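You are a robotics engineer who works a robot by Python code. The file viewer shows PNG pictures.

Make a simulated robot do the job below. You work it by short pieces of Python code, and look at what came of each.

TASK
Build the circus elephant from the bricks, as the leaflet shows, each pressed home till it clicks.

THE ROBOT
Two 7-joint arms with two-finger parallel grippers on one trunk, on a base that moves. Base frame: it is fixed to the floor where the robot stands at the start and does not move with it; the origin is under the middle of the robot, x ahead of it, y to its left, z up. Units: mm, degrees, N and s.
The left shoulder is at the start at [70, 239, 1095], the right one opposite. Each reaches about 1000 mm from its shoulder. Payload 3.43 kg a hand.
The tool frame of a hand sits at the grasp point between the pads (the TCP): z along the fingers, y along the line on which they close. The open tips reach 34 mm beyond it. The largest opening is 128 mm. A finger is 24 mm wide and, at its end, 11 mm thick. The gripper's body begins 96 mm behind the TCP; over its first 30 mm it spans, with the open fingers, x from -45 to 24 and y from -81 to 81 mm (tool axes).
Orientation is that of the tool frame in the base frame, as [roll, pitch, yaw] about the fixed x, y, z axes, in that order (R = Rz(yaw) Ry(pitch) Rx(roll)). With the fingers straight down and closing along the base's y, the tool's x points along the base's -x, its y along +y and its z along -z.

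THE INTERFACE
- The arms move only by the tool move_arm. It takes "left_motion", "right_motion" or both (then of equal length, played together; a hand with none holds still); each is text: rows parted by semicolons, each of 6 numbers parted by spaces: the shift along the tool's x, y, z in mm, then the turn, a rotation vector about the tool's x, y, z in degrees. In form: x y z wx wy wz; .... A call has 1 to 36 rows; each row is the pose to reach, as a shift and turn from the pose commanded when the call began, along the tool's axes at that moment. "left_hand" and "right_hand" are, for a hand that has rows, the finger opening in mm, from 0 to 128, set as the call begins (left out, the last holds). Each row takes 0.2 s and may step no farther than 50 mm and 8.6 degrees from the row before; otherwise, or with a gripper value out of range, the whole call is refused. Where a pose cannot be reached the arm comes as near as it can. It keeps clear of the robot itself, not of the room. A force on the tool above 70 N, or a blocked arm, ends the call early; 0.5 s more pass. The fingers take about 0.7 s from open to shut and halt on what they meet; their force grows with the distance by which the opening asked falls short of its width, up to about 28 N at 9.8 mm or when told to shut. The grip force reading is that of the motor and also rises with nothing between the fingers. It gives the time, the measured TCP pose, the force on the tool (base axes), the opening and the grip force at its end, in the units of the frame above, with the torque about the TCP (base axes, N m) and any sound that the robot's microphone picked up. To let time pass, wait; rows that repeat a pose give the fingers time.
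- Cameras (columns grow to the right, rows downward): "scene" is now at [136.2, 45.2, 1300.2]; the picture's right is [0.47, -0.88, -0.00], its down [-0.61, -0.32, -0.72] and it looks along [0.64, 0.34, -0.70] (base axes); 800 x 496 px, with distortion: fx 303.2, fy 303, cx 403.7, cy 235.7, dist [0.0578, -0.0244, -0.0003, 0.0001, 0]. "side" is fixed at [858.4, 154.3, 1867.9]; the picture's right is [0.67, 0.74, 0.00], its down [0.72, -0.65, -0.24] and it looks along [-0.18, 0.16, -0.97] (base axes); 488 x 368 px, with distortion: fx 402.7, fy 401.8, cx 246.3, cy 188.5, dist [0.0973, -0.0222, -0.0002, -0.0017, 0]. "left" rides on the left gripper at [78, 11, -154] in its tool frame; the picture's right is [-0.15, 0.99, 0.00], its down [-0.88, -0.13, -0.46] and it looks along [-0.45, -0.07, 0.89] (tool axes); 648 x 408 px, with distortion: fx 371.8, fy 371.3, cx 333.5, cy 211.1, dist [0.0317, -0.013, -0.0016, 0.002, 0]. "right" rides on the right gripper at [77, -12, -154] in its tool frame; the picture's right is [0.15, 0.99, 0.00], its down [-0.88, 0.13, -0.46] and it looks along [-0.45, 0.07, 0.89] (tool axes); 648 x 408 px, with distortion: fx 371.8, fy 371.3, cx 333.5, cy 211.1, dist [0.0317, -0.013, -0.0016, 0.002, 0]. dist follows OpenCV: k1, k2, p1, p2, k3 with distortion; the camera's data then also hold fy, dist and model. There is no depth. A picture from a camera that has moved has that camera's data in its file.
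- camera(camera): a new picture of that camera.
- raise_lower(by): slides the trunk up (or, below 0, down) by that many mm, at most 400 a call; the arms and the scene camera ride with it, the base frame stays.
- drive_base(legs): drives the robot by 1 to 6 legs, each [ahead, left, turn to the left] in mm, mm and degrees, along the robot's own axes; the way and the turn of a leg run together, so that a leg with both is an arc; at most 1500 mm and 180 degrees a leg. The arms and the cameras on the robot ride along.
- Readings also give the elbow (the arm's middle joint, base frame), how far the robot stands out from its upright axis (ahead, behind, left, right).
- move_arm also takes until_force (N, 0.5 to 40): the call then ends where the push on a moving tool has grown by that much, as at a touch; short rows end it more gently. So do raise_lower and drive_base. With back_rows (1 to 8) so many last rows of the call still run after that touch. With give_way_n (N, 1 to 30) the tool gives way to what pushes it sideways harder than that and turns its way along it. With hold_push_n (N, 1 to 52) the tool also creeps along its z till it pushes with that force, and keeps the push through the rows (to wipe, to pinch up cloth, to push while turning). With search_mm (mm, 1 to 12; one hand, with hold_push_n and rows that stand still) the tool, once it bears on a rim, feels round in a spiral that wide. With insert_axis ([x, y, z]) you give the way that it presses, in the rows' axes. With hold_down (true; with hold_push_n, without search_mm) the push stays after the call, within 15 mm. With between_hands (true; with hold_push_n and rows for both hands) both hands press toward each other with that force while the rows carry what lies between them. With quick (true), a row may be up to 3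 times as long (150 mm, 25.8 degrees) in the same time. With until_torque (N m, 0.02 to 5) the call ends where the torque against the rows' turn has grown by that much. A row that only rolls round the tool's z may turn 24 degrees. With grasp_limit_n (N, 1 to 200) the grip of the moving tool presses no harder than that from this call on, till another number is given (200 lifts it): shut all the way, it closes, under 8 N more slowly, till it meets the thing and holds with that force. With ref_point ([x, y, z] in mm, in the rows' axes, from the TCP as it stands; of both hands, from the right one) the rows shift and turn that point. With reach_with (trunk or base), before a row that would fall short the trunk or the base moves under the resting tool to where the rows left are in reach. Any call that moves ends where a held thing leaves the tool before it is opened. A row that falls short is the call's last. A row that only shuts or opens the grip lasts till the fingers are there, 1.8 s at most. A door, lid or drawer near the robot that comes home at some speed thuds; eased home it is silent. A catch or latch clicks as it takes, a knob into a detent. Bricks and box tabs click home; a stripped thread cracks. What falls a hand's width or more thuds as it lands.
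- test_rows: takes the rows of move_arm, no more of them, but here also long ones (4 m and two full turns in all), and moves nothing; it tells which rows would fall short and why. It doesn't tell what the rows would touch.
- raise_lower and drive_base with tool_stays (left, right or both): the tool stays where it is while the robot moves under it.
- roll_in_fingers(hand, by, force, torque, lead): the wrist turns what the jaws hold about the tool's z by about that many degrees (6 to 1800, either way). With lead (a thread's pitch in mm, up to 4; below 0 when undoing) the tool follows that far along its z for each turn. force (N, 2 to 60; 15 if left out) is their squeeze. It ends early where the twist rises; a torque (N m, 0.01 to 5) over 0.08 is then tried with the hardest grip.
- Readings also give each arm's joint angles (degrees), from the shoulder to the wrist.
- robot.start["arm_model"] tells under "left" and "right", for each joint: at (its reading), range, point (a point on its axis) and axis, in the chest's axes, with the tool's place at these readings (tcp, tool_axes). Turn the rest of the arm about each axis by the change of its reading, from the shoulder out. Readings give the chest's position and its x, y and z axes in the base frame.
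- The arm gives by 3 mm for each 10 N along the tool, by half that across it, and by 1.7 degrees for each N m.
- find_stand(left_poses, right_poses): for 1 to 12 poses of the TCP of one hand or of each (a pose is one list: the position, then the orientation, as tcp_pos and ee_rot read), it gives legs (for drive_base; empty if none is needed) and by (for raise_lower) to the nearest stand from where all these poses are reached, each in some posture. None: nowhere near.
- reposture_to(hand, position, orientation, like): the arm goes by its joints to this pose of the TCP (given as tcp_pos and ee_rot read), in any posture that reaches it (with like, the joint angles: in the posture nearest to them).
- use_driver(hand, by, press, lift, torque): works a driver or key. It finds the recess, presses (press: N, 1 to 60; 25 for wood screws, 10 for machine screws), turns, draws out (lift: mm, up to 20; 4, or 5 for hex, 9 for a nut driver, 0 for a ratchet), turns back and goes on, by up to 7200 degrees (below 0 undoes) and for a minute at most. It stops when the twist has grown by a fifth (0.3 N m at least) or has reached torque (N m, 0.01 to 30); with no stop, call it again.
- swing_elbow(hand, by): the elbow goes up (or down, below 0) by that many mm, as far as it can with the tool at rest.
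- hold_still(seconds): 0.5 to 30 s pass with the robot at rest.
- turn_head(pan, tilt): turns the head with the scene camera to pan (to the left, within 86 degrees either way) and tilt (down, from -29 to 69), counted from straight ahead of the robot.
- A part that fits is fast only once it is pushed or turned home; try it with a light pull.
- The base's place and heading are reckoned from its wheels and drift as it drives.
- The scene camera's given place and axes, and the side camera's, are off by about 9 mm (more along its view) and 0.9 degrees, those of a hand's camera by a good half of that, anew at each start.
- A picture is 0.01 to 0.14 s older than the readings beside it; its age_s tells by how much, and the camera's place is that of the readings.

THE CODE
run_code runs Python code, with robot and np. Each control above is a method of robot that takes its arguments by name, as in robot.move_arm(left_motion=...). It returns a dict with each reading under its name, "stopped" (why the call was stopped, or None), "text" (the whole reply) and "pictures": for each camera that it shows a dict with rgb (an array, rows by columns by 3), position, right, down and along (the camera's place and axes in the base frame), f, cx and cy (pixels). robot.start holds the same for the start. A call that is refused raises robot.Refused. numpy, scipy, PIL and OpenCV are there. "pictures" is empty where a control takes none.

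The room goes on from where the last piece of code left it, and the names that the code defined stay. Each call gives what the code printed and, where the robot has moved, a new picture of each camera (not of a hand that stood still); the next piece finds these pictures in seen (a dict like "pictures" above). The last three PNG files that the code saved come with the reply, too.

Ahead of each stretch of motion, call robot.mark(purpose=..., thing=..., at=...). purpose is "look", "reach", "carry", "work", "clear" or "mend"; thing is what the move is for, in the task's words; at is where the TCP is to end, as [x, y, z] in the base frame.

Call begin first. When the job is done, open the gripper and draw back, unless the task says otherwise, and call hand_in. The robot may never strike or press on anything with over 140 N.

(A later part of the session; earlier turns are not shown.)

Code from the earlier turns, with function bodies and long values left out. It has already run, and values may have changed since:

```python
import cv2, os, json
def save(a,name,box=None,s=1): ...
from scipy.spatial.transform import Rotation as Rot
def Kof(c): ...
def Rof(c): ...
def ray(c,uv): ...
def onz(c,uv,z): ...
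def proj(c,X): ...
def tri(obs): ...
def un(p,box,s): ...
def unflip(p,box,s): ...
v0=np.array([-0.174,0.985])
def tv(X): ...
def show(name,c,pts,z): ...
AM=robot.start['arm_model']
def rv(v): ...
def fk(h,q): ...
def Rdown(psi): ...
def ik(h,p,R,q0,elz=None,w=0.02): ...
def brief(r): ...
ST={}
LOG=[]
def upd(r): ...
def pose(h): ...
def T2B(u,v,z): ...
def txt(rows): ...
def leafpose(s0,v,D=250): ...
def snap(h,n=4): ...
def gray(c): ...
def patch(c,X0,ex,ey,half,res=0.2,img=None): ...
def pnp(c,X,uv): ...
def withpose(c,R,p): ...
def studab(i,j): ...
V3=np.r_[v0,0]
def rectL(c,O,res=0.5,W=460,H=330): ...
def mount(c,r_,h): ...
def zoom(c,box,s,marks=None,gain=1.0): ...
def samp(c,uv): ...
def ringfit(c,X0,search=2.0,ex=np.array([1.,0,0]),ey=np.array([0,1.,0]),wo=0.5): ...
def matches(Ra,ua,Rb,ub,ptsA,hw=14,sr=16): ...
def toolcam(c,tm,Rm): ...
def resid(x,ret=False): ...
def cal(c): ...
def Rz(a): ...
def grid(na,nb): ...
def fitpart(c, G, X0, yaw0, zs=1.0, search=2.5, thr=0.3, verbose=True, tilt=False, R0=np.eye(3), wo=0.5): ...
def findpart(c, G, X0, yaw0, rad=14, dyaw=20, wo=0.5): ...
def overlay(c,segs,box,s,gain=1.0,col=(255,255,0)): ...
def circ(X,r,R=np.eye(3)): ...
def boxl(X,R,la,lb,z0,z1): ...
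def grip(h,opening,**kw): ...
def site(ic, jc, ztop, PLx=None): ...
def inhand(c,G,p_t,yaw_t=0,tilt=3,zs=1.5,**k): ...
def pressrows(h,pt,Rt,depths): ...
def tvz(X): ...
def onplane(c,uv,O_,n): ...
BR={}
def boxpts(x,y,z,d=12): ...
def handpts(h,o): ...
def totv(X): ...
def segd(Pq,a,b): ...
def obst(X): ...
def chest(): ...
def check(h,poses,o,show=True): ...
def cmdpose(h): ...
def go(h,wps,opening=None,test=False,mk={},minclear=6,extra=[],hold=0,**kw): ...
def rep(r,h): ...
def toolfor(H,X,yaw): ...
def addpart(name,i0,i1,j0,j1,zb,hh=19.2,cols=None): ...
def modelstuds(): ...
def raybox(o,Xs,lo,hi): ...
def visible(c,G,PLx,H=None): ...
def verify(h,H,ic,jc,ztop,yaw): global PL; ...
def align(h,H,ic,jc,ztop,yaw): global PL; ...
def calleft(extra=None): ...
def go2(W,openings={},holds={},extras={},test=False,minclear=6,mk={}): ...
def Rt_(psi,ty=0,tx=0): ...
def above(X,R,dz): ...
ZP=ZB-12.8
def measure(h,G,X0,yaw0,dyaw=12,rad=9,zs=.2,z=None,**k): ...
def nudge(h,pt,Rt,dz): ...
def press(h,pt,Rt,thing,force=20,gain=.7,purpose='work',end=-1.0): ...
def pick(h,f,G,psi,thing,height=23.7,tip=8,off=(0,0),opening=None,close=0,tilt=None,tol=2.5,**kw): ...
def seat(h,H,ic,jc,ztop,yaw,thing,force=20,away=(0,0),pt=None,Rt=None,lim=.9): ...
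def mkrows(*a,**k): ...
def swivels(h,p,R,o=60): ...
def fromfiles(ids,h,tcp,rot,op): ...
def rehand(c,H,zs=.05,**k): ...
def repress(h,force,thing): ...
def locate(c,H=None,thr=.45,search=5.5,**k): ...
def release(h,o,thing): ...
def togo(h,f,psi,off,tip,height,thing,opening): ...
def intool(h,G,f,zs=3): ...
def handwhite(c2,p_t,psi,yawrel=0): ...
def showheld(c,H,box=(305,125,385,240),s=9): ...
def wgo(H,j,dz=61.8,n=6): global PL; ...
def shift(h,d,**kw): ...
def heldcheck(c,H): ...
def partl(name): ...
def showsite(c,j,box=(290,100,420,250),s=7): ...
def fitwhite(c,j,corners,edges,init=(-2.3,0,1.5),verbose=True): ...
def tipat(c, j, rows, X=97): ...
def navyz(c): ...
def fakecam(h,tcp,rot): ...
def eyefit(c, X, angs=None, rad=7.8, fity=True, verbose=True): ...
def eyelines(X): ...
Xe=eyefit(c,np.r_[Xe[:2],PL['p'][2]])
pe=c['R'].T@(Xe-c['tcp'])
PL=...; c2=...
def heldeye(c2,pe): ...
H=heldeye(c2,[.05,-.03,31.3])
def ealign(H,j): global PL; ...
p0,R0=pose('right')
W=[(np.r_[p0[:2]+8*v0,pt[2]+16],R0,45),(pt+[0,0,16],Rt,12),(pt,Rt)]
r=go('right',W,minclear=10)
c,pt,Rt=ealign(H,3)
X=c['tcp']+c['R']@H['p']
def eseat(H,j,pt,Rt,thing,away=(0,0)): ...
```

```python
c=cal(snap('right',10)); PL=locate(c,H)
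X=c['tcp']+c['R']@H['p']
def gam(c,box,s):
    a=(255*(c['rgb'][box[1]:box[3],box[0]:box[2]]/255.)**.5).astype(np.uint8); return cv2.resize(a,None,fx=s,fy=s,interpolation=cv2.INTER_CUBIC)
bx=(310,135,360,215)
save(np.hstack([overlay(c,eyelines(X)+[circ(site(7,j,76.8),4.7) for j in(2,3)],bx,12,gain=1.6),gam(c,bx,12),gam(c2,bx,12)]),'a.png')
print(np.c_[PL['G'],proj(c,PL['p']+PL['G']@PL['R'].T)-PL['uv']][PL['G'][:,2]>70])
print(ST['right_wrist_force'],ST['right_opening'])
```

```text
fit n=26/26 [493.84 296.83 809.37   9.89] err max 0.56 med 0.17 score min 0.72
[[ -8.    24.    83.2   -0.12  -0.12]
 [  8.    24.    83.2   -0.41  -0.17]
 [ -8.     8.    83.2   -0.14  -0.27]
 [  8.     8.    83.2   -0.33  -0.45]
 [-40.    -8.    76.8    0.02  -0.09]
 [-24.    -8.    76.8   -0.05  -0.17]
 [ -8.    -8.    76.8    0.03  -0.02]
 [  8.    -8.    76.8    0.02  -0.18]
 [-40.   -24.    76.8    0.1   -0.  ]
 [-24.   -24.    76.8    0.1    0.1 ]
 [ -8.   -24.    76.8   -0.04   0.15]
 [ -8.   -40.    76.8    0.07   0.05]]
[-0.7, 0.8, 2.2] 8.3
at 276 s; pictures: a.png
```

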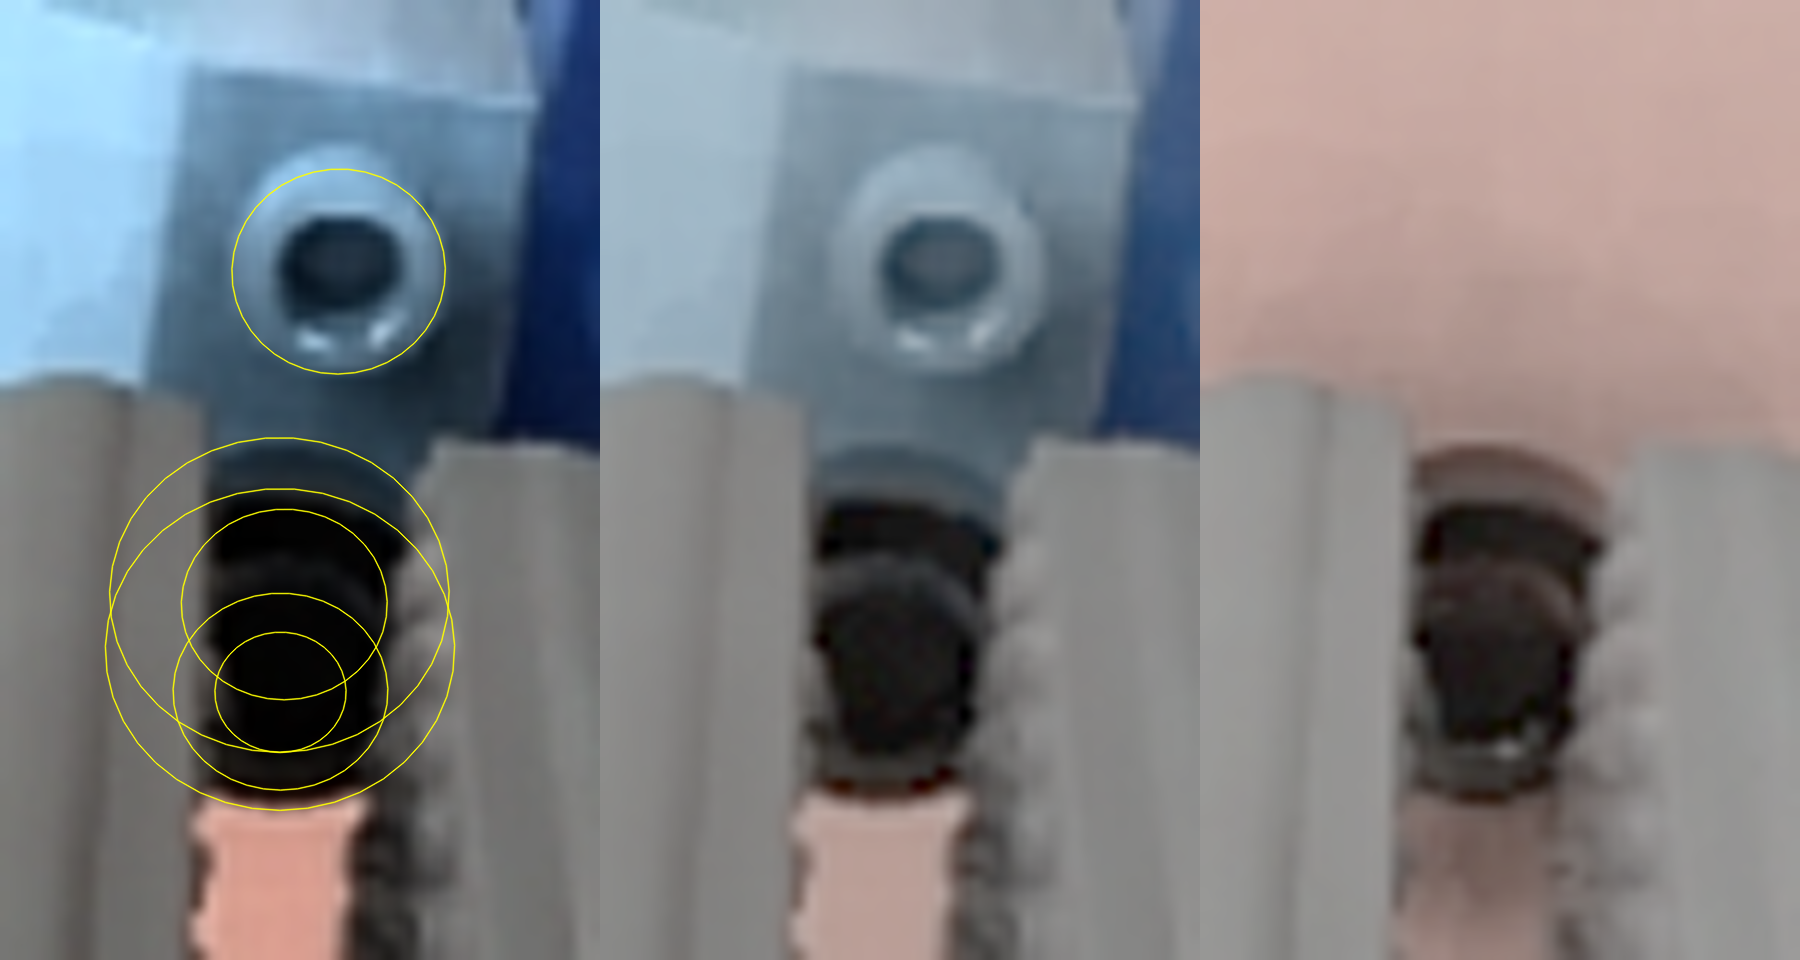

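```python
robot.mark(purpose='work',thing='first black round eye plate',at=list(pose('right')[0]-[0,0,4]))
r=upd(robot.move_arm(right_motion='0 0 0 0 0 0',hold_push_n=11,search_mm=1.5)); rep(r,'right')
c,pt,Rt=ealign(H,3)
X=c['tcp']+c['R']@H['p']
save(np.hstack([overlay(c,eyelines(X)+[circ(site(7,j,76.8),4.7) for j in(2,3)],bx,12,gain=1.6),gam(c,bx,12)]),'a.png')
```

```text
t 293.7 stop None | right [508.8, 257.7, 922.1] [179.5, -0.1, -169.9] F [-1.1, 2.7, 8.5] T [0.03, 0.04, -0.05] open 8.3 grip 19.8 q [  55.   17.  -98.  127. -128.   95.  -70.] elb [  92. -361. 1148.]
   >> the right tool went since the first touch: [1.0, -0.1, -0.2]
   >> heard: click
fit n=27/27 [494.17 296.   808.58   8.51] err max 0.77 med 0.26 score min 0.66
to go [-0.69  0.08  0.98] [-0.49 -0.08 -1.59]
at 294 s; pictures: scene, right, side, a.png
```

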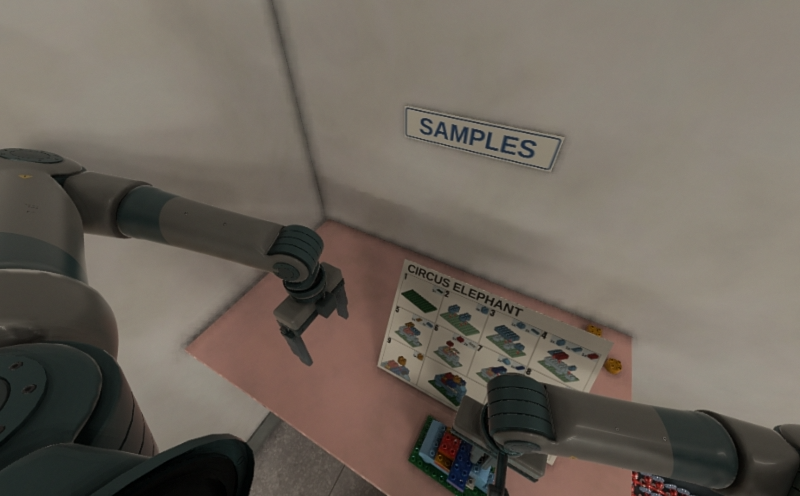

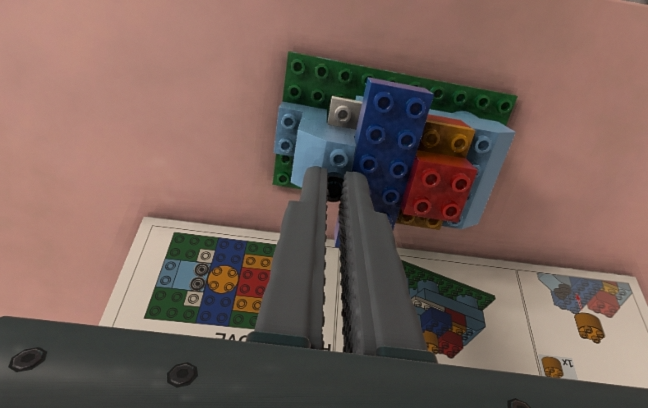

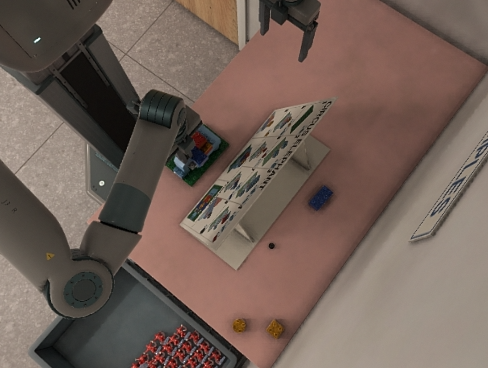

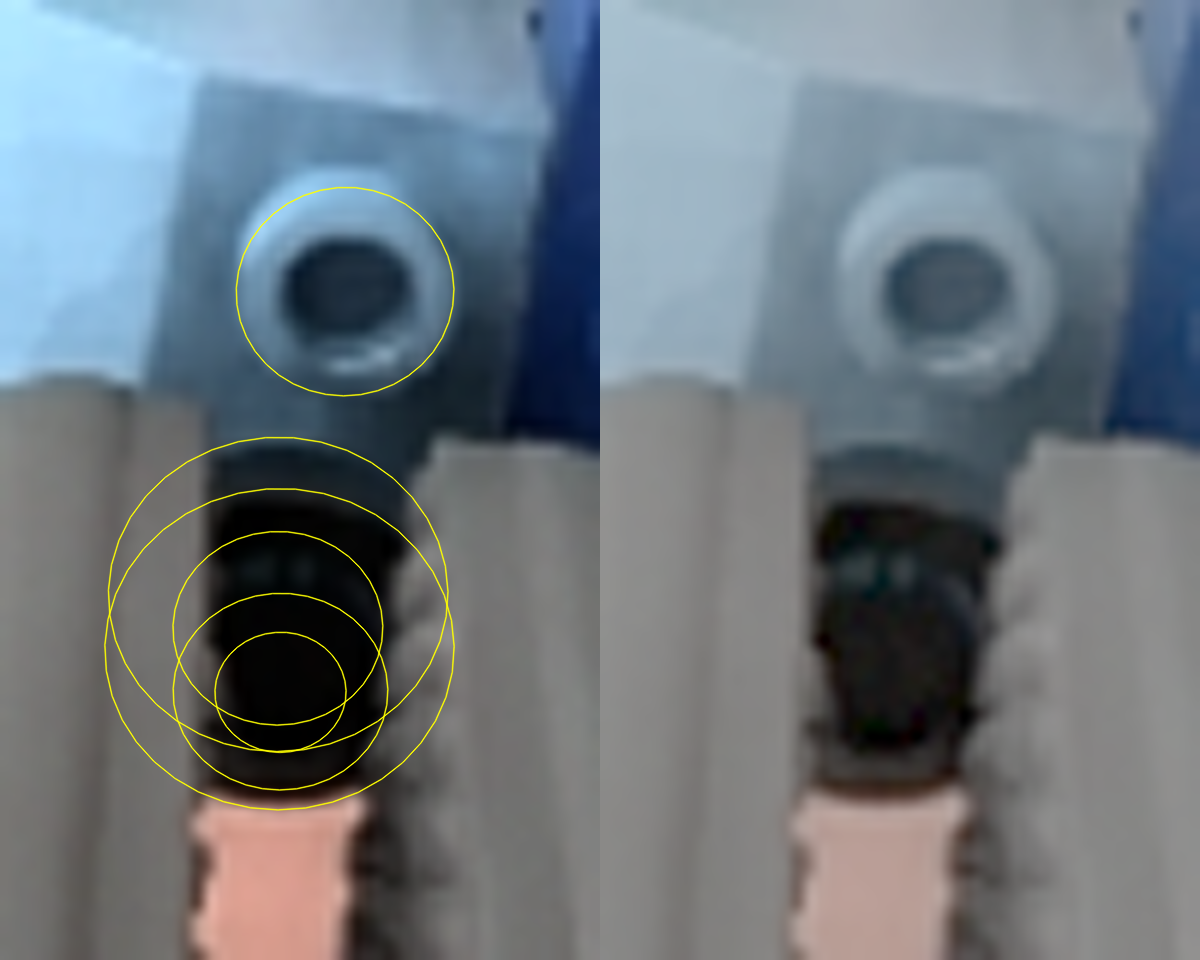

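```python
print(pose('right'))
print(BR)
print(PL)
```

```text
(array([508.8, 257.7, 922.1]), array([[-0.98, -0.18, -0.  ],
       [-0.18,  0.98,  0.01],
       [ 0.  ,  0.01, -1.  ]]))
{'yround': (array([907.16,  88.93, 822.2 ]), np.float64(17.0)), 'ysq': (array([972.33, 149.93, 822.7 ]), np.float64(10.0)), 'lb4': (array([863.58, 221.84, 821.86]), np.float64(73.43696615683788)), 'red4': (array([867.13, 357.93, 822.11]), np.float64(79.36375504719157)), 'round_b': (array([865.6 , 452.46, 822.7 ]), np.float64(0.0)), 'navy4': (array([809.15, 464.27, 822.7 ]), np.float64(96.0)), 'yplate': (array([804.83, 555.27, 809.9 ]), np.float64(-23.0)), 'lb12': (array([889.97, 595.98, 822.26]), np.float64(84.947094935484)), 'lb6_b': (array([803.91, 661.56, 822.2 ]), -27), 'white_b': (array([682.76, 645.34, 809.4 ]), 95.9), 'black_b': (array([816.18, 280.9 , 809.9 ]), np.float64(10.0)), 'round_r': (array([725.72,  62.88, 822.7 ]), np.float64(5.0)), 'red22': (array([791.24,  77.81, 822.2 ]), -31), 'round_l': (array([624.02, 612.71, 822.4 ]), -17), 'lb22': (array([507.65, 584.95, 822.2 ]), -8.1), 'white_f': (array([519.24, 471.61, 809.4 ]), 100), 'navy6': (array([442.88, 444.62, 821.13]), np.float64(-32.09833095397131)), 'slope4': (array([628.66,  88.89, 822.2 ]), 12.1), 'slope2': (array([483.85,  17.98, 822.2 ]), np.float64(3.342903054002248)), 'black_f': (array([467.77, 146.  , 809.4 ]), 0)}
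{'p': array([494.17, 296.  , 808.58]), 'yaw': np.float64(8.509764100869452), 'R': array([[ 0.99, -0.15,  0.  ],
       [ 0.15,  0.99,  0.  ],
       [-0.  , -0.  ,  1.  ]]), 'uv': array([[504.87, 105.85],
       [482.71, 101.69],
       [460.08,  97.22],
       [437.28,  92.76],
       [344.78,  75.45],
       [321.11,  71.09],
       [316.99,  95.55],
       [297.08,  66.32],
       [293.75,  91.39],
       [282.26, 178.5 ],
       [287.81, 121.33],
       [284.73, 145.26],
       [482.87, 144.85],
       [459.23, 143.18],
       [431.34, 138.52],
       [460.68, 183.73],
       [450.76, 211.02],
       [430.74, 178.84],
       [421.9 , 206.56],
       [415.35, 108.2 ],
       [406.32, 139.89],
       [397.97, 169.37],
       [390.34, 196.67],
       [383.3 , 102.21],
       [375.33, 134.47],
       [368.33, 164.06],
       [338.19, 158.66]]), 'G': array([[-40. ,  72. ,   0. ],
       [-40. ,  56. ,   0. ],
       [-40. ,  40. ,   0. ],
       [-40. ,  24. ,   0. ],
       [-40. , -40. ,   0. ],
       [-40. , -56. ,   0. ],
       [-24. , -56. ,   0. ],
       [-40. , -72. ,   0. ],
       [-24. , -72. ,   0. ],
       [ 40. , -72. ,   0. ],
       [ -8. , -72. ,  19.2],
       [  8. , -72. ,  19.2],
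       [-24. ,  40. ,  57.6],
       [-24. ,  24. ,  64. ],
       [-24. ,   8. ,  64. ],
       [ -8. ,  24. ,  83.2],
       [  8. ,  24. ,  83.2],
       [ -8. ,   8. ,  83.2],
       [  8. ,   8. ,  83.2],
       [-40. ,  -8. ,  76.8],
       [-24. ,  -8. ,  76.8],
       [ -8. ,  -8. ,  76.8],
       [  8. ,  -8. ,  76.8],
       [-40. , -24. ,  76.8],
       [-24. , -24. ,  76.8],
       [ -8. , -24. ,  76.8],
       [ -8. , -40. ,  76.8]]), 'e': array([0.33, 0.22, 0.53, 0.77, 0.26, 0.15, 0.38, 0.25, 0.21, 0.26, 0.35, 0.12, 0.13, 0.13, 0.67, 0.29, 0.41, 0.32, 0.53, 0.29, 0.16, 0.24, 0.21, 0.26, 0.31,
       0.06, 0.25])}
at 294 s; pictures: none, as the robot has not moved
```

```python
from PIL import Image
for n in ['scene','side','right']:
    r=robot.camera(camera=n)
    im=Image.fromarray(r['pictures'][n]['rgb']); im=im.resize((im.width*2,im.height*2),Image.BICUBIC); im.save(f'/tmp/v_{n}.png')
```

```text
at 294 s; pictures: v_scene.png, v_side.png, v_right.png
```

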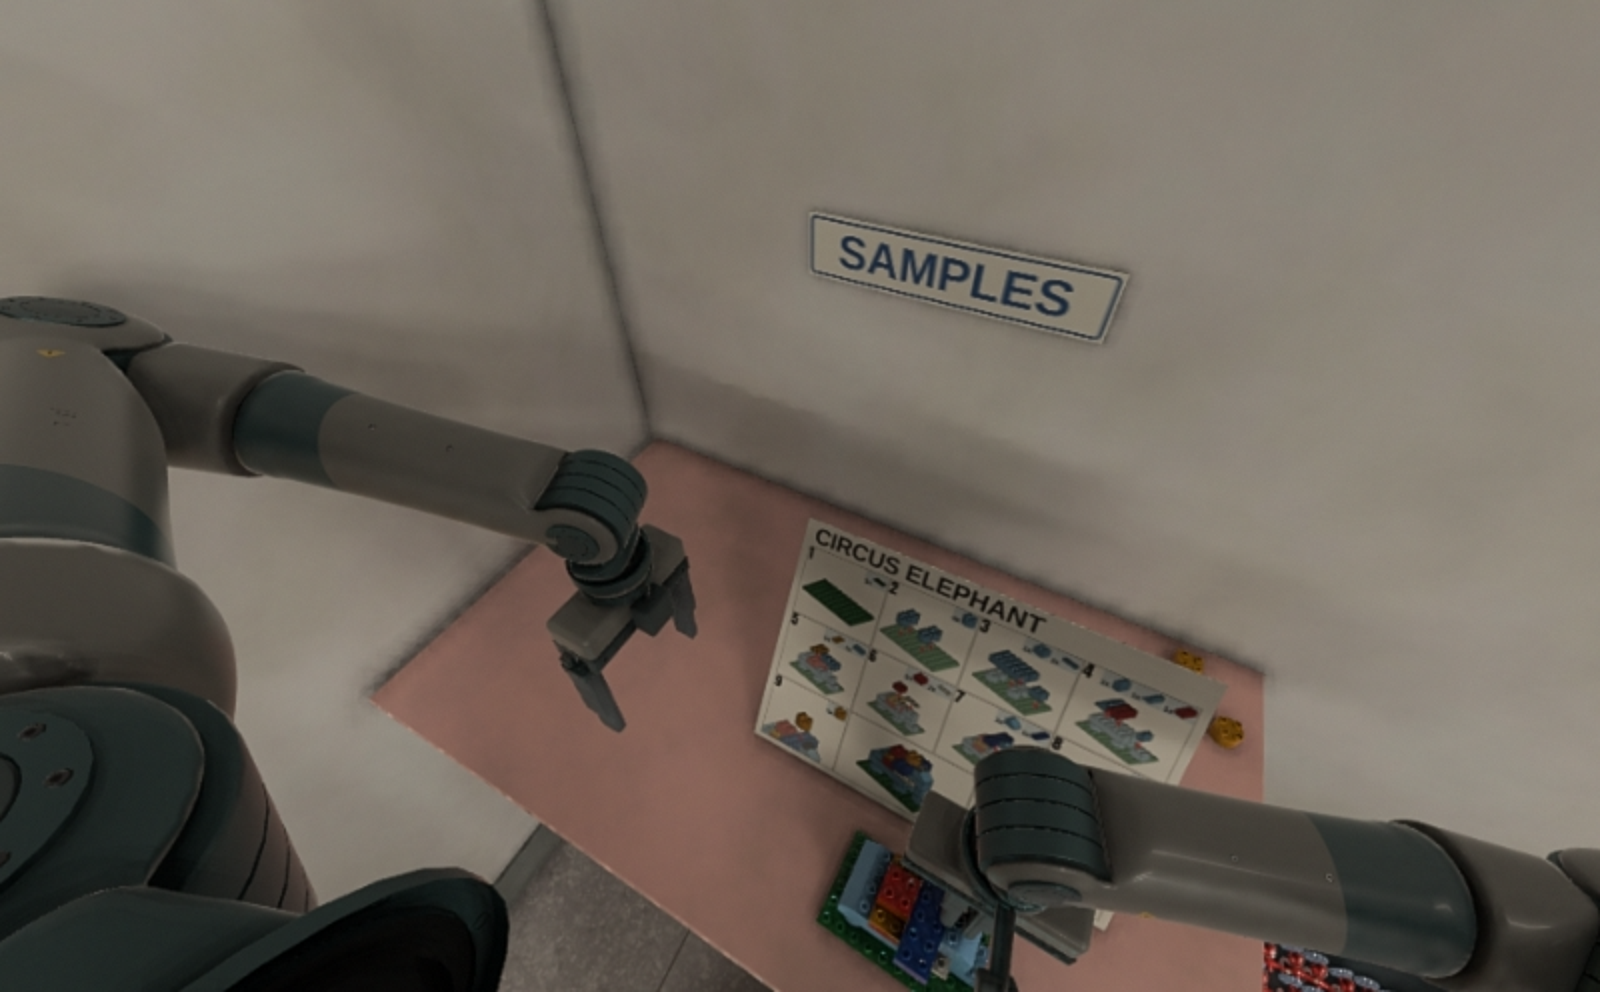

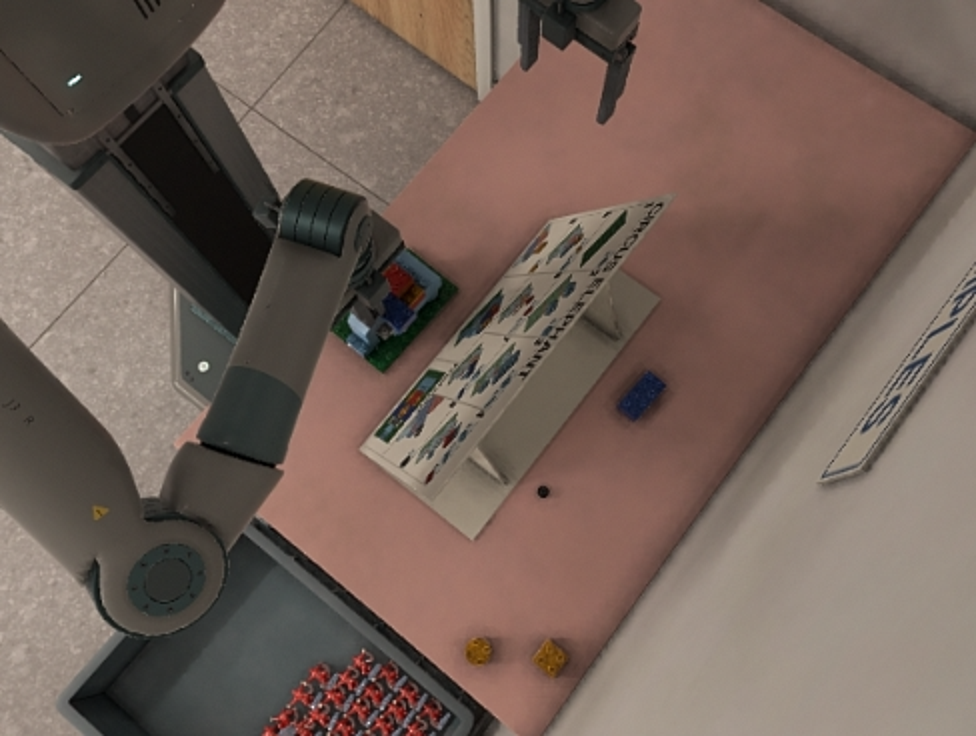

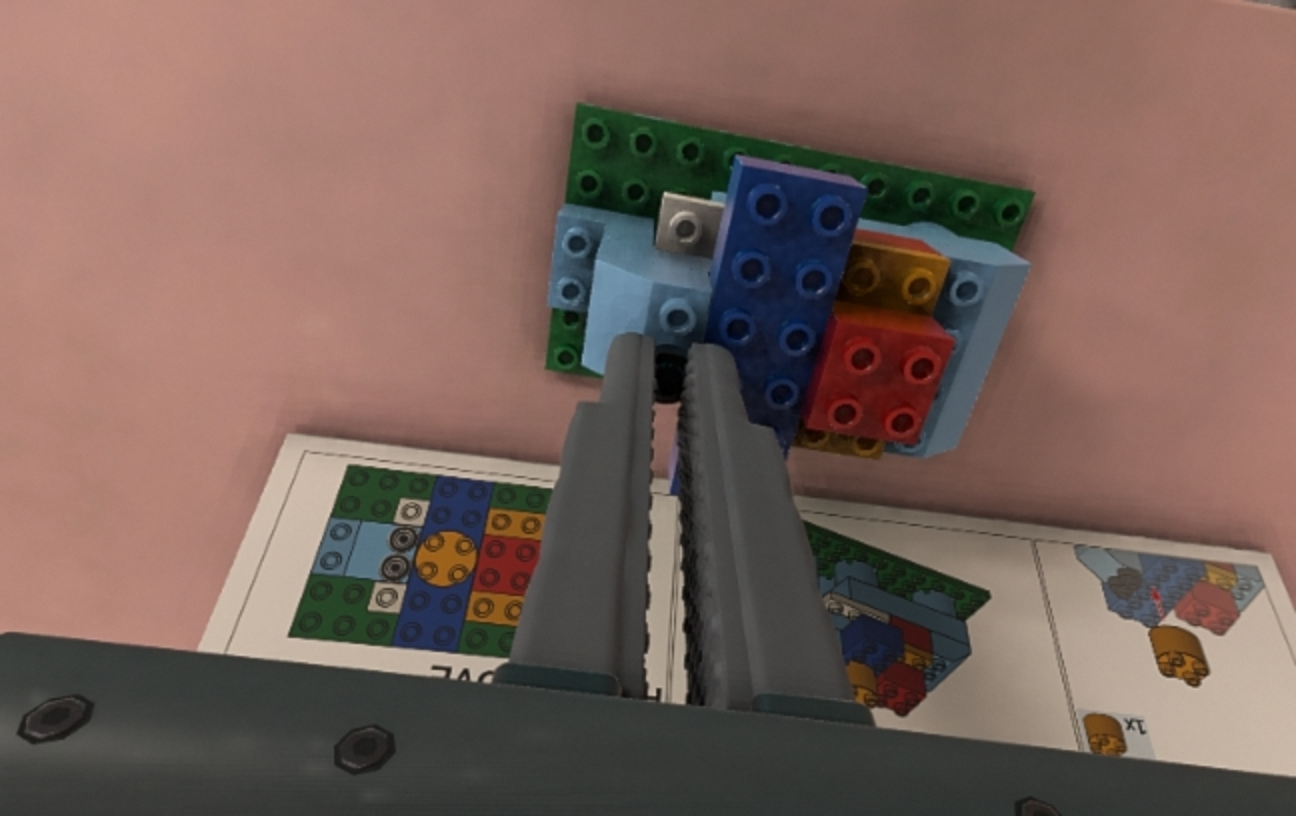

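```python
p,R=pose('right')
robot.mark(purpose='clear',thing='first black eye',at=list(p+[0,0,0.5]))
r=upd(robot.move_arm(right_motion='0 0 -2.3 0 0 0')); rep(r,'right')
r=release('right',24,'first black eye')
addpart('eye1',7,7,3,3,76.8,6.4)
print(tvz(pose('right')[0]))
```

```text
t 294.3 stop None | right [510.0, 256.8, 923.1] [179.9, -0.1, -170.3] F [-0.4, 2.0, 2.5] T [0.04, 0.06, 0.02] open 8.3 grip 19.0 q [  55.   17.  -98.  127. -128.   96.  -69.] elb [  97. -363. 1148.]
t 294.8 stop None | right [510.1, 258.0, 922.7] [179.9, -0.2, -170.3] F [-0.1, 0.1, -0.1] T [-0.01, 0.02, -0.03] open 24.2 grip 0.0 q [  55.   17.  -98.  127. -128.   95.  -69.] elb [  98. -363. 1150.]
[  6.56 -34.72 922.7 ]
at 295 s; pictures: scene, right, side
```

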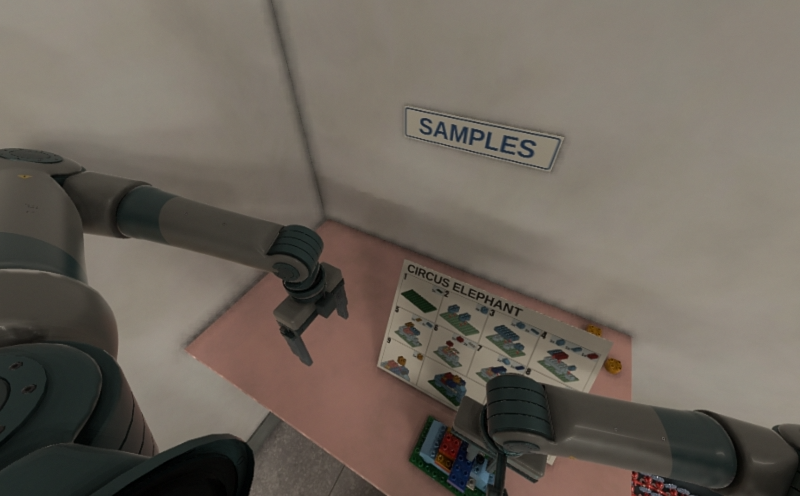

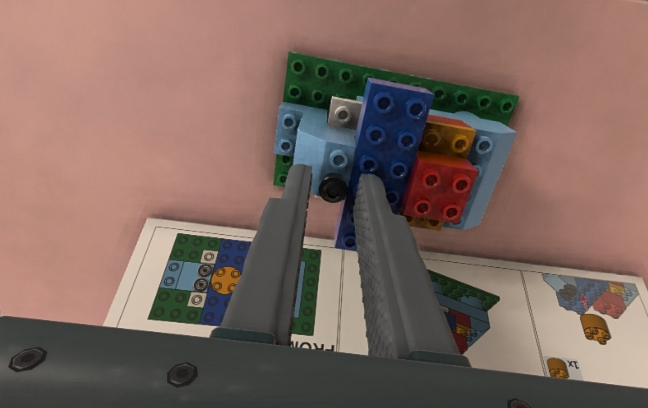

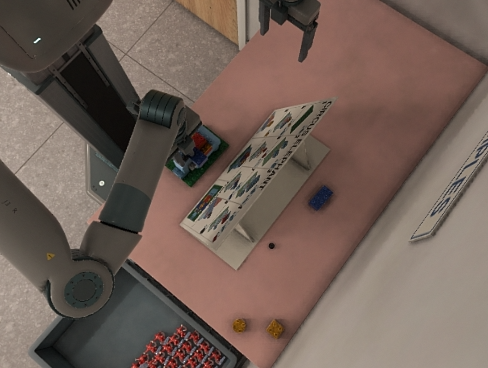

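```python
cp_,cR=chest()
if cR[1,0]<0: cR=cR.T
q=np.array(ST['right_joint angles'],float)
t,Rr,pts=fk('right',q); pts=pts@cR.T+cp_
print(np.array([tvz(x) for x in pts]).round(0)); print(tvz(cR@t+cp_), 'chest',tvz(cp_))
print([np.round(r,0) for r in AM['right']['range']])
Xb=BR['black_b'][0].copy(); Xb[2]=ZP; print(tvz(Xb))
for psi in (10,55,100,145):
    for lean in (0,5,10):
        # lean: top of the hand moves toward +u
        R=rv(np.radians(lean)*V3)@Rdown(psi)
        p=Xb-30.5*R[:,2]
        print('psi',psi,'lean',lean,'z',R[:,2].round(2)); swivels('right',p,R,24)
```

```text
.4 ]
[array([-66., 170.]), array([-23., 147.]), array([-147.,  147.]), array([  2., 144.]), array([-164.,  164.]), array([-115.,  115.]), array([-172.,  172.])]
[312.04 -65.42 809.4 ]
psi 10 lean 0 z [ 0. -0. -1.]
   right [  51.   11.  -71.   68. -129.   85.   53.] 0.0 elbow [  91. -316. 1129.] arm -33 hand {'leaflet': 14, 'wall': 68}
   right [  62.   13.  -92.   68. -113.   73.   60.] 0.0 elbow [ 128. -326. 1188.] arm -14 hand {'leaflet': 14, 'wall': 68}
   right [  72.   10. -113.   68.  -98.   60.   64.] 0.0 elbow [ 157. -312. 1248.] arm 0 hand {'leaflet': 14, 'wall': 68}
   right [  82.    4. -135.   68.  -79.   45.   64.] 0.0 elbow [ 175. -270. 1308.] arm 8 hand {'leaflet': 14, 'wall': 68}
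   right [  86.   -2. -147.   68.  -65.   37.   60.] 0.1 elbow [ 179. -235. 1337.] arm 10 hand {'leaflet': 14, 'wall': 68}
psi 10 lean 5 z [-0.09 -0.02 -1.  ]
   right [  51.    8.  -67.   62. -128.   88.   48.] 0.0 elbow [  93. -296. 1129.] arm -30 hand {'leaflet': 22, 'wall': 49}
   right [  62.   10.  -91.   62. -108.   75.   54.] 0.0 elbow [ 131. -310. 1188.] arm -6 hand {'leaflet': 22, 'wall': 49}
   right [  72.    8. -113.   62.  -90.   62.   57.] 0.0 elbow [ 158. -296. 1248.] arm 13 hand {'leaflet': 22, 'wall': 49}
   right [  82.    1. -138.   62.  -65.   47.   52.] 0.0 elbow [ 175. -251. 1308.] arm 24 hand {'leaflet': 22, 'wall': 49}
   right [  85.   -3. -147.   62.  -54.   42.   48.] 0.1 elbow [ 177. -228. 1326.] arm 26 hand {'leaflet': 22, 'wall': 49}
psi 10 lean 10 z [-0.17 -0.03 -0.98]
   right [  50.    4.  -61.   54. -129.   92.   41.] 0.0 elbow [  95. -270. 1129.] arm -29 hand {'leaflet': 22, 'wall': 32}
   right [  62.    7.  -89.   54. -104.   78.   48.] 0.0 elbow [ 132. -289. 1188.] arm -1 hand {'leaflet': 22, 'wall': 32}
   right [  73.    5. -115.   54.  -80.   65.   49.] 0.0 elbow [ 159. -274. 1248.] arm 23 hand {'leaflet': 22, 'wall': 32}
   right [  83.   -3. -146.   54.  -46.   50.   40.] 0.0 elbow [ 173. -221. 1308.] arm 37 hand {'leaflet': 22, 'wall': 32}
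   right [  83.   -4. -147.   54.  -45.   49.   39.] 0.2 elbow [ 173. -219. 1310.] arm 37 hand {'leaflet': 22, 'wall': 32}
psi 55 lean 0 z [ 0. -0. -1.]
   right [  51.   11.  -71.   68. -129.   85.    8.] 0.0 elbow [  91. -316. 1129.] arm -33 hand {'leaflet': 14, 'wall': 96}
   right [  62.   13.  -92.   68. -113.   73.   15.] 0.0 elbow [ 128. -326. 1189.] arm -14 hand {'leaflet': 14, 'wall': 96}
   right [  72.   10. -113.   68.  -98.   60.   19.] 0.0 elbow [ 157. -312. 1248.] arm 0 hand {'leaflet': 14, 'wall': 96}
   right [  82.    4. -135.   68.  -79.   45.   19.] 0.0 elbow [ 175. -270. 1308.] arm 8 hand {'leaflet': 14, 'wall': 96}
   right [  86.   -2. -147.   68.  -65.   37.   15.] 0.1 elbow [ 179. -235. 1337.] arm 10 hand {'leaflet': 14, 'wall': 96}
psi 55 lean 5 z [-0.09 -0.02 -1.  ]
   right [  51.    8.  -67.   62. -128.   88.    3.] 0.0 elbow [  93. -296. 1129.] arm -30 hand {'leaflet': 27, 'wall': 78}
   right [  62.   10.  -91.   62. -108.   75.    9.] 0.0 elbow [ 131. -310. 1188.] arm -6 hand {'leaflet': 27, 'wall': 78}
   right [  72.    8. -113.   62.  -90.   62.   12.] 0.0 elbow [ 158. -296. 1248.] arm 13 hand {'leaflet': 27, 'wall': 78}
   right [  82.    1. -138.   62.  -65.   47.    7.] 0.0 elbow [ 175. -251. 1308.] arm 24 hand {'leaflet': 27, 'wall': 78}
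   right [  85.   -3. -147.   62.  -54.   42.    3.] 0.1 elbow [ 177. -228. 1326.] arm 26 hand {'leaflet': 27, 'wall': 78}
psi 55 lean 10 z [-0.17 -0.03 -0.98]
   right [  50.    4.  -61.   54. -129.   92.   -4.] 0.0 elbow [  95. -270. 1129.] arm -29 hand {'leaflet': 27, 'wall': 60}
   right [  62.    7.  -89.   54. -104.   78.    3.] 0.0 elbow [ 132. -289. 1188.] arm -1 hand {'leaflet': 27, 'wall': 60}
   right [  73.    5. -115.   54.  -80.   65.    4.] 0.0 elbow [ 159. -274. 1248.] arm 23 hand {'leaflet': 27, 'wall': 60}
   right [  83.   -3. -146.   54.  -46.   50.   -5.] 0.0 elbow [ 173. -221. 1308.] arm 37 hand {'leaflet': 27, 'wall': 60}
   right [  83.   -4. -147.   54.  -45.   49.   -6.] 0.2 elbow [ 173. -219. 1310.] arm 38 hand {'leaflet': 27, 'wall': 60}
psi 100 lean 0 z [ 0.  0. -1.]
   right [  51.   11.  -71.   68. -129.   84.  -37.] 0.0 elbow [  91. -316. 1129.] arm -33 hand {'leaflet': 14, 'wall': 110}
   right [  62.   13.  -92.   68. -113.   73.  -30.] 0.0 elbow [ 128. -326. 1189.] arm -14 hand {'leaflet': 14, 'wall': 110}
   right [  72.   10. -113.   68.  -98.   60.  -26.] 0.0 elbow [ 157. -312. 1248.] arm 0 hand {'leaflet': 14, 'wall': 110}
   right [  82.    4. -135.   68.  -79.   45.  -26.] 0.0 elbow [ 175. -270. 1308.] arm 8 hand {'leaflet': 14, 'wall': 110}
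   right [  86.   -2. -147.   68.  -65.   37.  -30.] 0.1 elbow [ 179. -235. 1337.] arm 10 hand {'leaflet': 14, 'wall': 110}
psi 100 lean 5 z [-0.09 -0.02 -1.  ]
   right [  51.    8.  -67.   62. -128.   88.  -42.] 0.0 elbow [  93. -296. 1129.] arm -30 hand {'leaflet': 14, 'wall': 95}
   right [  62.   10.  -91.   62. -108.   75.  -36.] 0.0 elbow [ 131. -310. 1188.] arm -6 hand {'leaflet': 14, 'wall': 95}
   right [  72.    8. -113.   62.  -90.   62.  -33.] 0.0 elbow [ 158. -296. 1248.] arm 13 hand {'leaflet': 14, 'wall': 95}
   right [  82.    1. -138.   62.  -65.   47.  -38.] 0.0 elbow [ 175. -251. 1308.] arm 24 hand {'leaflet': 14, 'wall': 95}
   right [  85.   -3. -147.   62.  -54.   42.  -42.] 0.1 elbow [ 177. -228. 1326.] arm 26 hand {'leaflet': 14, 'wall': 95}
psi 100 lean 10 z [-0.17 -0.03 -0.98]
   right [  50.    4.  -61.   54. -129.   92.  -49.] 0.0 elbow [  95. -270. 1129.] arm -29 hand {'leaflet': 15, 'wall': 68}
   right [  62.    7.  -89.   54. -104.   78.  -42.] 0.0 elbow [ 132. -289. 1188.] arm -1 hand {'leaflet': 15, 'wall': 68}
   right [  73.    5. -115.   54.  -80.   65.  -41.] 0.0 elbow [ 159. -274. 1248.] arm 23 hand {'leaflet': 15, 'wall': 68}
   right [  83.   -3. -146.   54.  -46.   50.  -50.] 0.0 elbow [ 173. -221. 1308.] arm 37 hand {'leaflet': 15, 'wall': 68}
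   right [  83.   -4. -147.   54.  -45.   49.  -51.] 0.2 elbow [ 173. -219. 1310.] arm 38 hand {'leaflet': 15, 'wall': 68}
psi 145 lean 0 z [ 0.  0. -1.]
   right [  51.   11.  -71.   68. -129.   84.  -82.] 0.0 elbow [  91. -316. 1129.] arm -33 hand {'leaflet': -1, 'wall': 111}
   right [  62.   13.  -92.   68. -113.   73.  -75.] 0.0 elbow [ 129. -326. 1189.] arm -14 hand {'leaflet': -1, 'wall': 111}
   right [  72.   10. -113.   68.  -98.   60.  -71.] 0.0 elbow [ 157. -312. 1248.] arm 0 hand {'leaflet': -1, 'wall': 111}
   right [  82.    4. -135.   68.  -79.   45.  -71.] 0.0 elbow [ 175. -270. 1308.] arm 8 hand {'leaflet': -1, 'wall': 111}
   right [  86.   -2. -147.   68.  -65.   37.  -75.] 0.1 elbow [ 179. -235. 1337.] arm 10 hand {'leaflet': -1, 'wall': 111}
psi 145 lean 5 z [-0.09 -0.02 -1.  ]
   right [  51.    8.  -67.   62. -128.   88.  -87.] 0.0 elbow [  94. -296. 1129.] arm -30 hand {'leaflet': 10, 'wall': 95}
   right [  62.   10.  -91.   62. -108.   75.  -81.] 0.0 elbow [ 131. -310. 1188.] arm -6 hand {'leaflet': 10, 'wall': 95}
   right [  72.    8. -113.   62.  -90.   62.  -78.] 0.0 elbow [ 158. -296. 1248.] arm 13 hand {'leaflet': 10, 'wall': 95}
   right [  82.    1. -138.   62.  -65.   47.  -83.] 0.0 elbow [ 175. -251. 1308.] arm 24 hand {'leaflet': 10, 'wall': 95}
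   right [  85.   -3. -147.   62.  -54.   42.  -87.] 0.1 elbow [ 177. -228. 1326.] arm 26 hand {'leaflet': 10, 'wall': 95}
psi 145 lean 10 z [-0.17 -0.03 -0.98]
   right [  50.    4.  -60.   54. -129.   92.  -94.] 0.0 elbow [  95. -270. 1129.] arm -29 hand {'leaflet': 16, 'wall': 68}
   right [  62.    7.  -89.   54. -104.   78.  -87.] 0.0 elbow [ 132. -289. 1188.] arm -1 hand {'leaflet': 16, 'wall': 68}
   right [  73.    5. -115.   54.  -80.   65.  -86.] 0.0 elbow [ 159. -274. 1248.] arm 23 hand {'leaflet': 16, 'wall': 68}
   right [  83.   -3. -146.   54.  -46.   50.  -95.] 0.0 elbow [ 173. -221. 1308.] arm 37 hand {'leaflet': 16, 'wall': 68}
   right [  83.   -4. -147.   54.  -45.   49.  -96.] 0.2 elbow [ 173. -219. 1310.] arm 38 hand {'leaflet': 16, 'wall': 68}
at 295 s; pictures: none, as the robot has not moved
```

```python
p,R=pose('right')
Rg=Rdown(55); pg=Xb+[0,0,30.5]
A=[(p+[0,0,40],R,25),(T2B(15,-290,965),Rdown(130),110),(T2B(335,-290,965),Rdown(70),90),(T2B(318,-75,925),Rg)]
B=[(p+[0,0,40],R,25),(T2B(90,-90,1110),Rdown(130),90),(T2B(240,-100,1165),Rdown(80),60),(T2B(335,-85,1100),Rdown(55),60),(T2B(318,-75,925),Rg)]
for W in (A,B):
    go('right',W,test=True); go('right',W,test=True,extra=[(pg+[0,0,40],Rg),(pg,Rg)])
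for r_ in LOG:
    if 'right_elbow' in r_ or True:
        try:
            t=tvz(np.array(r_['right_tcp_pos']))
            if t[0]>280 and t[1]>-200: print(round(r_['time'],1) if 'time' in r_ else '',t.round(0),tvz(np.array(r_['right_elbow'])).round(0))
        except Exception as e: 
            print(e, list(r_.keys())); break
```

```text
clear {'hand-leaflet': (9, 21), 'arm-leaflet': (40, 21)} of 22 q end [  58.   15.  -73.   78. -122.   90.   13.] elbow [ 117. -347. 1175.]
NOT MOVED 22 rows; every row is in reach
clear {'hand-leaflet': (9, 21), 'arm-leaflet': (-29, 23)} of 24 q end [  53.   12.  -76.   68. -125.   82.   10.] elbow [ 100. -321. 1142.]
NOT MOVED 22 rows; every row is in reach
clear {'hand-leaflet': (9, 22), 'hand-wall': (79, 18), 'arm-leaflet': (40, 22)} of 23 q end [  58.   15.  -73.   78. -122.   91.   13.] elbow [ 117. -347. 1174.]
NOT MOVED 23 rows; every row is in reach
clear {'hand-leaflet': (9, 22), 'hand-wall': (79, 18), 'arm-leaflet': (-29, 24)} of 25 q end [  53.   12.  -75.   68. -126.   82.   10.] elbow [ 100. -321. 1141.]
NOT MOVED 23 rows; every row is in reach
 [376.   3. 927.] [ 160. -253. 1245.]
 [376.   3. 927.] [ 160. -253. 1245.]
 [376.   3. 927.] [ 160. -253. 1245.]
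 [376.   3. 927.] [ 159. -250. 1246.]
 [376.   3. 927.] [ 161. -248. 1250.]
 [376.   4. 927.] [ 165. -252. 1248.]
 [374.  -1. 841.] [ 157. -199. 1253.]
 [374.  -1. 840.] [ 155. -198. 1253.]
 [ 348. -132.  877.] [ 157. -364. 1276.]
 [ 348. -132.  877.] [ 157. -365. 1280.]
 [ 348. -132.  877.] [ 157. -365. 1280.]
 [ 347. -132.  877.] [ 159. -363. 1277.]
 [ 347. -132.  877.] [ 160. -368. 1276.]
 [ 347. -132.  878.] [ 159. -365. 1279.]
 [ 348. -132.  842.] [ 154. -356. 1252.]
 [ 348. -132.  840.] [ 152. -356. 1252.]
at 295 s; pictures: scene, side
```

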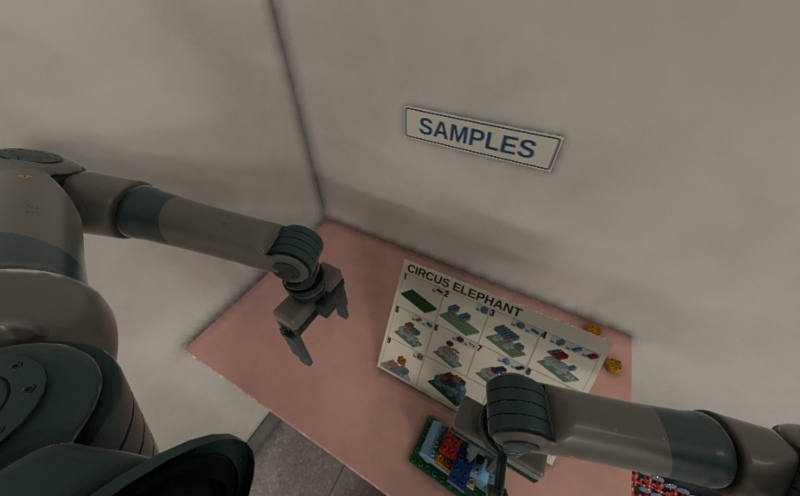

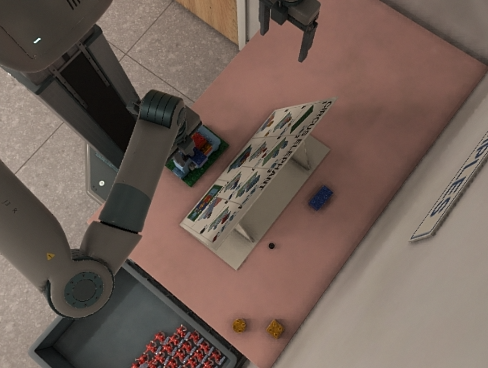

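```python
Rg=Rdown(15); pg=Xb+[0,0,30.5]
ph=T2B(328,-68,920)
A=[(p+[0,0,45],R,25),(T2B(15,-300,965),Rdown(115),110),(T2B(345,-300,965),Rdown(40),90),(ph,Rg)]
robot.mark(purpose='reach',thing='second black eye',at=list(ph))
r=go('right',A,minclear=14)
```

```text
clear {'hand-leaflet': (30, 25), 'hand-wall': (48, 21), 'arm-leaflet': (31, 25)} of 26 q end [  55.   12.  -67.   74. -126.   93.   50.] elbow [ 111. -328. 1159.]
t 300.6 stop None | right [832.1, 281.4, 920.8] [180.0, 0.0, 15.0] F [-0.7, 0.3, 0.8] T [-0.01, -0.02, -0.01] open 24.2 grip 0.0 q [  56.   13.  -68.   76. -126.   93.   50.] elb [ 109. -334. 1158.]
at 301 s; pictures: scene, right, side
```

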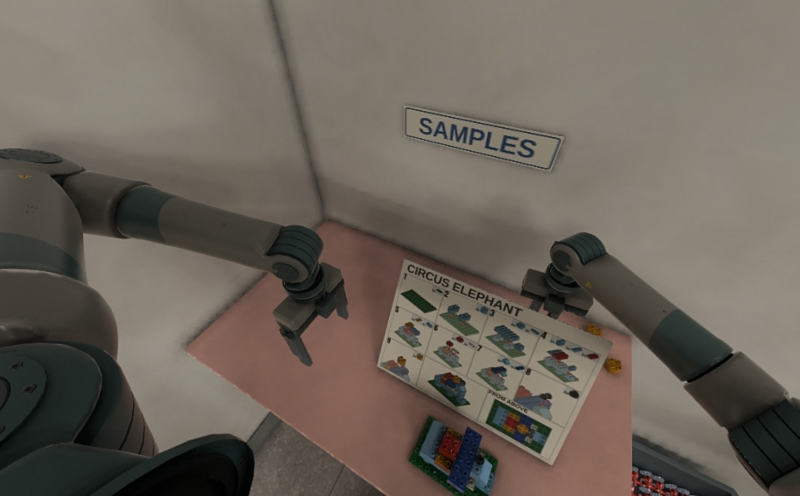

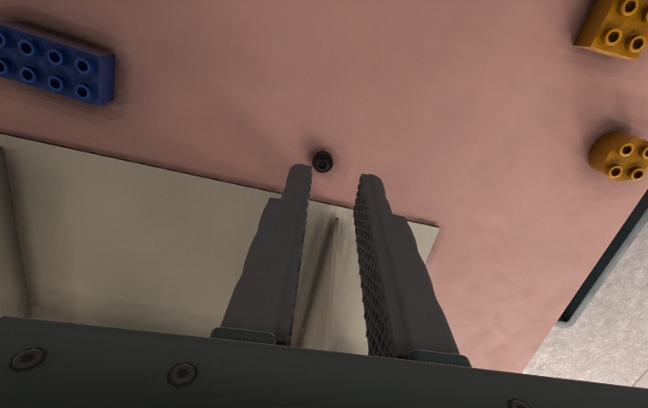

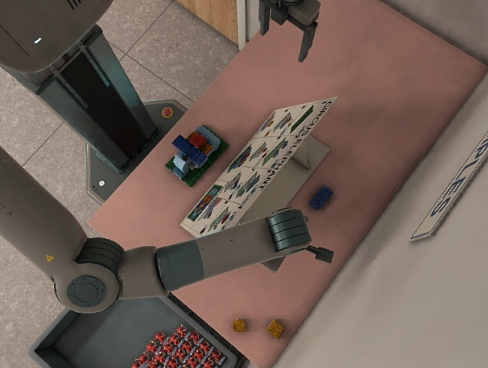

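```python
c=cal(snap('right',4))
X0=onz(c,np.array([322.5,163.]),ZP); print(X0,tvz(X0))
Xe=eyefit(c,X0); print(tvz(Xe))
print('foot edge',tvz(onz(c,np.array([340,206.]),801)),tvz(onz(c,np.array([438,227.]),801)),'strut',tvz(onz(c,np.array([336,218.]),802)))
pg=Xe+[0,0,30.5]
ph,Rh=pose('right')
swivels('right',ph,Rh,24); print(); swivels('right',pg,Rg,24)
cp_,cR=chest()
if cR[1,0]<0: cR=cR.T
q_save=ST['right_joint angles']
for ez in (-120,-90,-60,-30):
    q,e,pts=ik('right',cR.T@(ph-cp_),cR.T@Rh,np.array([75,10,-115,72,-90,60,60.]),elz=ez,w=.002)
    ST['right_joint angles']=list(q); print('start elbow z',(pts@cR.T+cp_)[3][2].round(0),q.round(0))
    check('right',[(ph+(pg-ph)*t,Rg) for t in np.linspace(0,1,8)],24)
ST['right_joint angles']=q_save
```

```text
[818.18 283.5  809.4 ] [314.46 -63.21 809.4 ]
eye [816.76 283.24 809.4 ] dr -0.20 res 0.08
[313.01 -63.22 809.4 ]
foot edge [279.68 -85.48 801.  ] [ 280.21 -168.29  801.  ] strut [268.89 -84.87 802.  ]
   right [  50.    9.  -57.   74. -135.   99.   45.] 0.0 elbow [  93. -309. 1129.] arm 20 hand {'leaflet': 29, 'wall': 52}
   right [  61.   14.  -77.   74. -119.   87.   53.] 0.0 elbow [ 127. -338. 1189.] arm 43 hand {'leaflet': 29, 'wall': 52}
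   right [  71.   15.  -95.   74. -106.   76.   58.] 0.0 elbow [ 153. -342. 1249.] arm 61 hand {'leaflet': 29, 'wall': 52}
   right [  81.   12. -113.   74.  -93.   63.   60.] 0.0 elbow [ 172. -327. 1309.] arm 66 hand {'leaflet': 29, 'wall': 52}
   right [  90.    6. -132.   74.  -76.   50.   59.] 0.0 elbow [ 183. -288. 1368.] arm 66 hand {'leaflet': 29, 'wall': 52}

   right [  51.   10.  -71.   68. -129.   84.   48.] 0.0 elbow [  92. -314. 1129.] arm -33 hand {'leaflet': 15, 'wall': 67}
   right [  62.   12.  -92.   68. -113.   73.   55.] 0.0 elbow [ 129. -324. 1189.] arm -14 hand {'leaflet': 15, 'wall': 67}
   right [  72.   10. -113.   68.  -98.   60.   59.] 0.0 elbow [ 158. -309. 1249.] arm 1 hand {'leaflet': 15, 'wall': 67}
   right [  82.    3. -135.   68.  -79.   45.   59.] 0.0 elbow [ 176. -267. 1308.] arm 9 hand {'leaflet': 15, 'wall': 67}
   right [  86.   -2. -147.   68.  -65.   37.   55.] 0.1 elbow [ 179. -233. 1336.] arm 11 hand {'leaflet': 15, 'wall': 67}
start elbow z 1269.0 [  74.   14. -101.   74. -101.   72.   59.]
clear {'hand-leaflet': (15, 7), 'hand-wall': (52, 0), 'arm-leaflet': (-5, 7)} of 8 q end [  68.   11. -104.   68. -105.   66.   58.] elbow [ 146. -319. 1221.]
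start elbow z 1299.0 [  79.   13. -110.   74.  -95.   66.   60.]
clear {'hand-leaflet': (15, 7), 'hand-wall': (52, 0), 'arm-leaflet': (1, 7)} of 8 q end [  72.   10. -112.   68.  -98.   60.   59.] elbow [ 157. -310. 1247.]
start elbow z 1329.0 [  84.   11. -119.   74.  -88.   59.   60.]
clear {'hand-leaflet': (15, 7), 'hand-wall': (52, 0), 'arm-leaflet': (5, 7)} of 8 q end [  76.    8. -122.   68.  -91.   54.   60.] elbow [ 166. -296. 1273.]
start elbow z 1358.0 [  88.    7. -129.   74.  -80.   52.   59.]
clear {'hand-leaflet': (15, 7), 'hand-wall': (52, 0), 'arm-leaflet': (8, 7)} of 8 q end [  81.    5. -131.   68.  -83.   48.   59.] elbow [ 174. -276. 1299.]
at 301 s; pictures: none, as the robot has not moved
```

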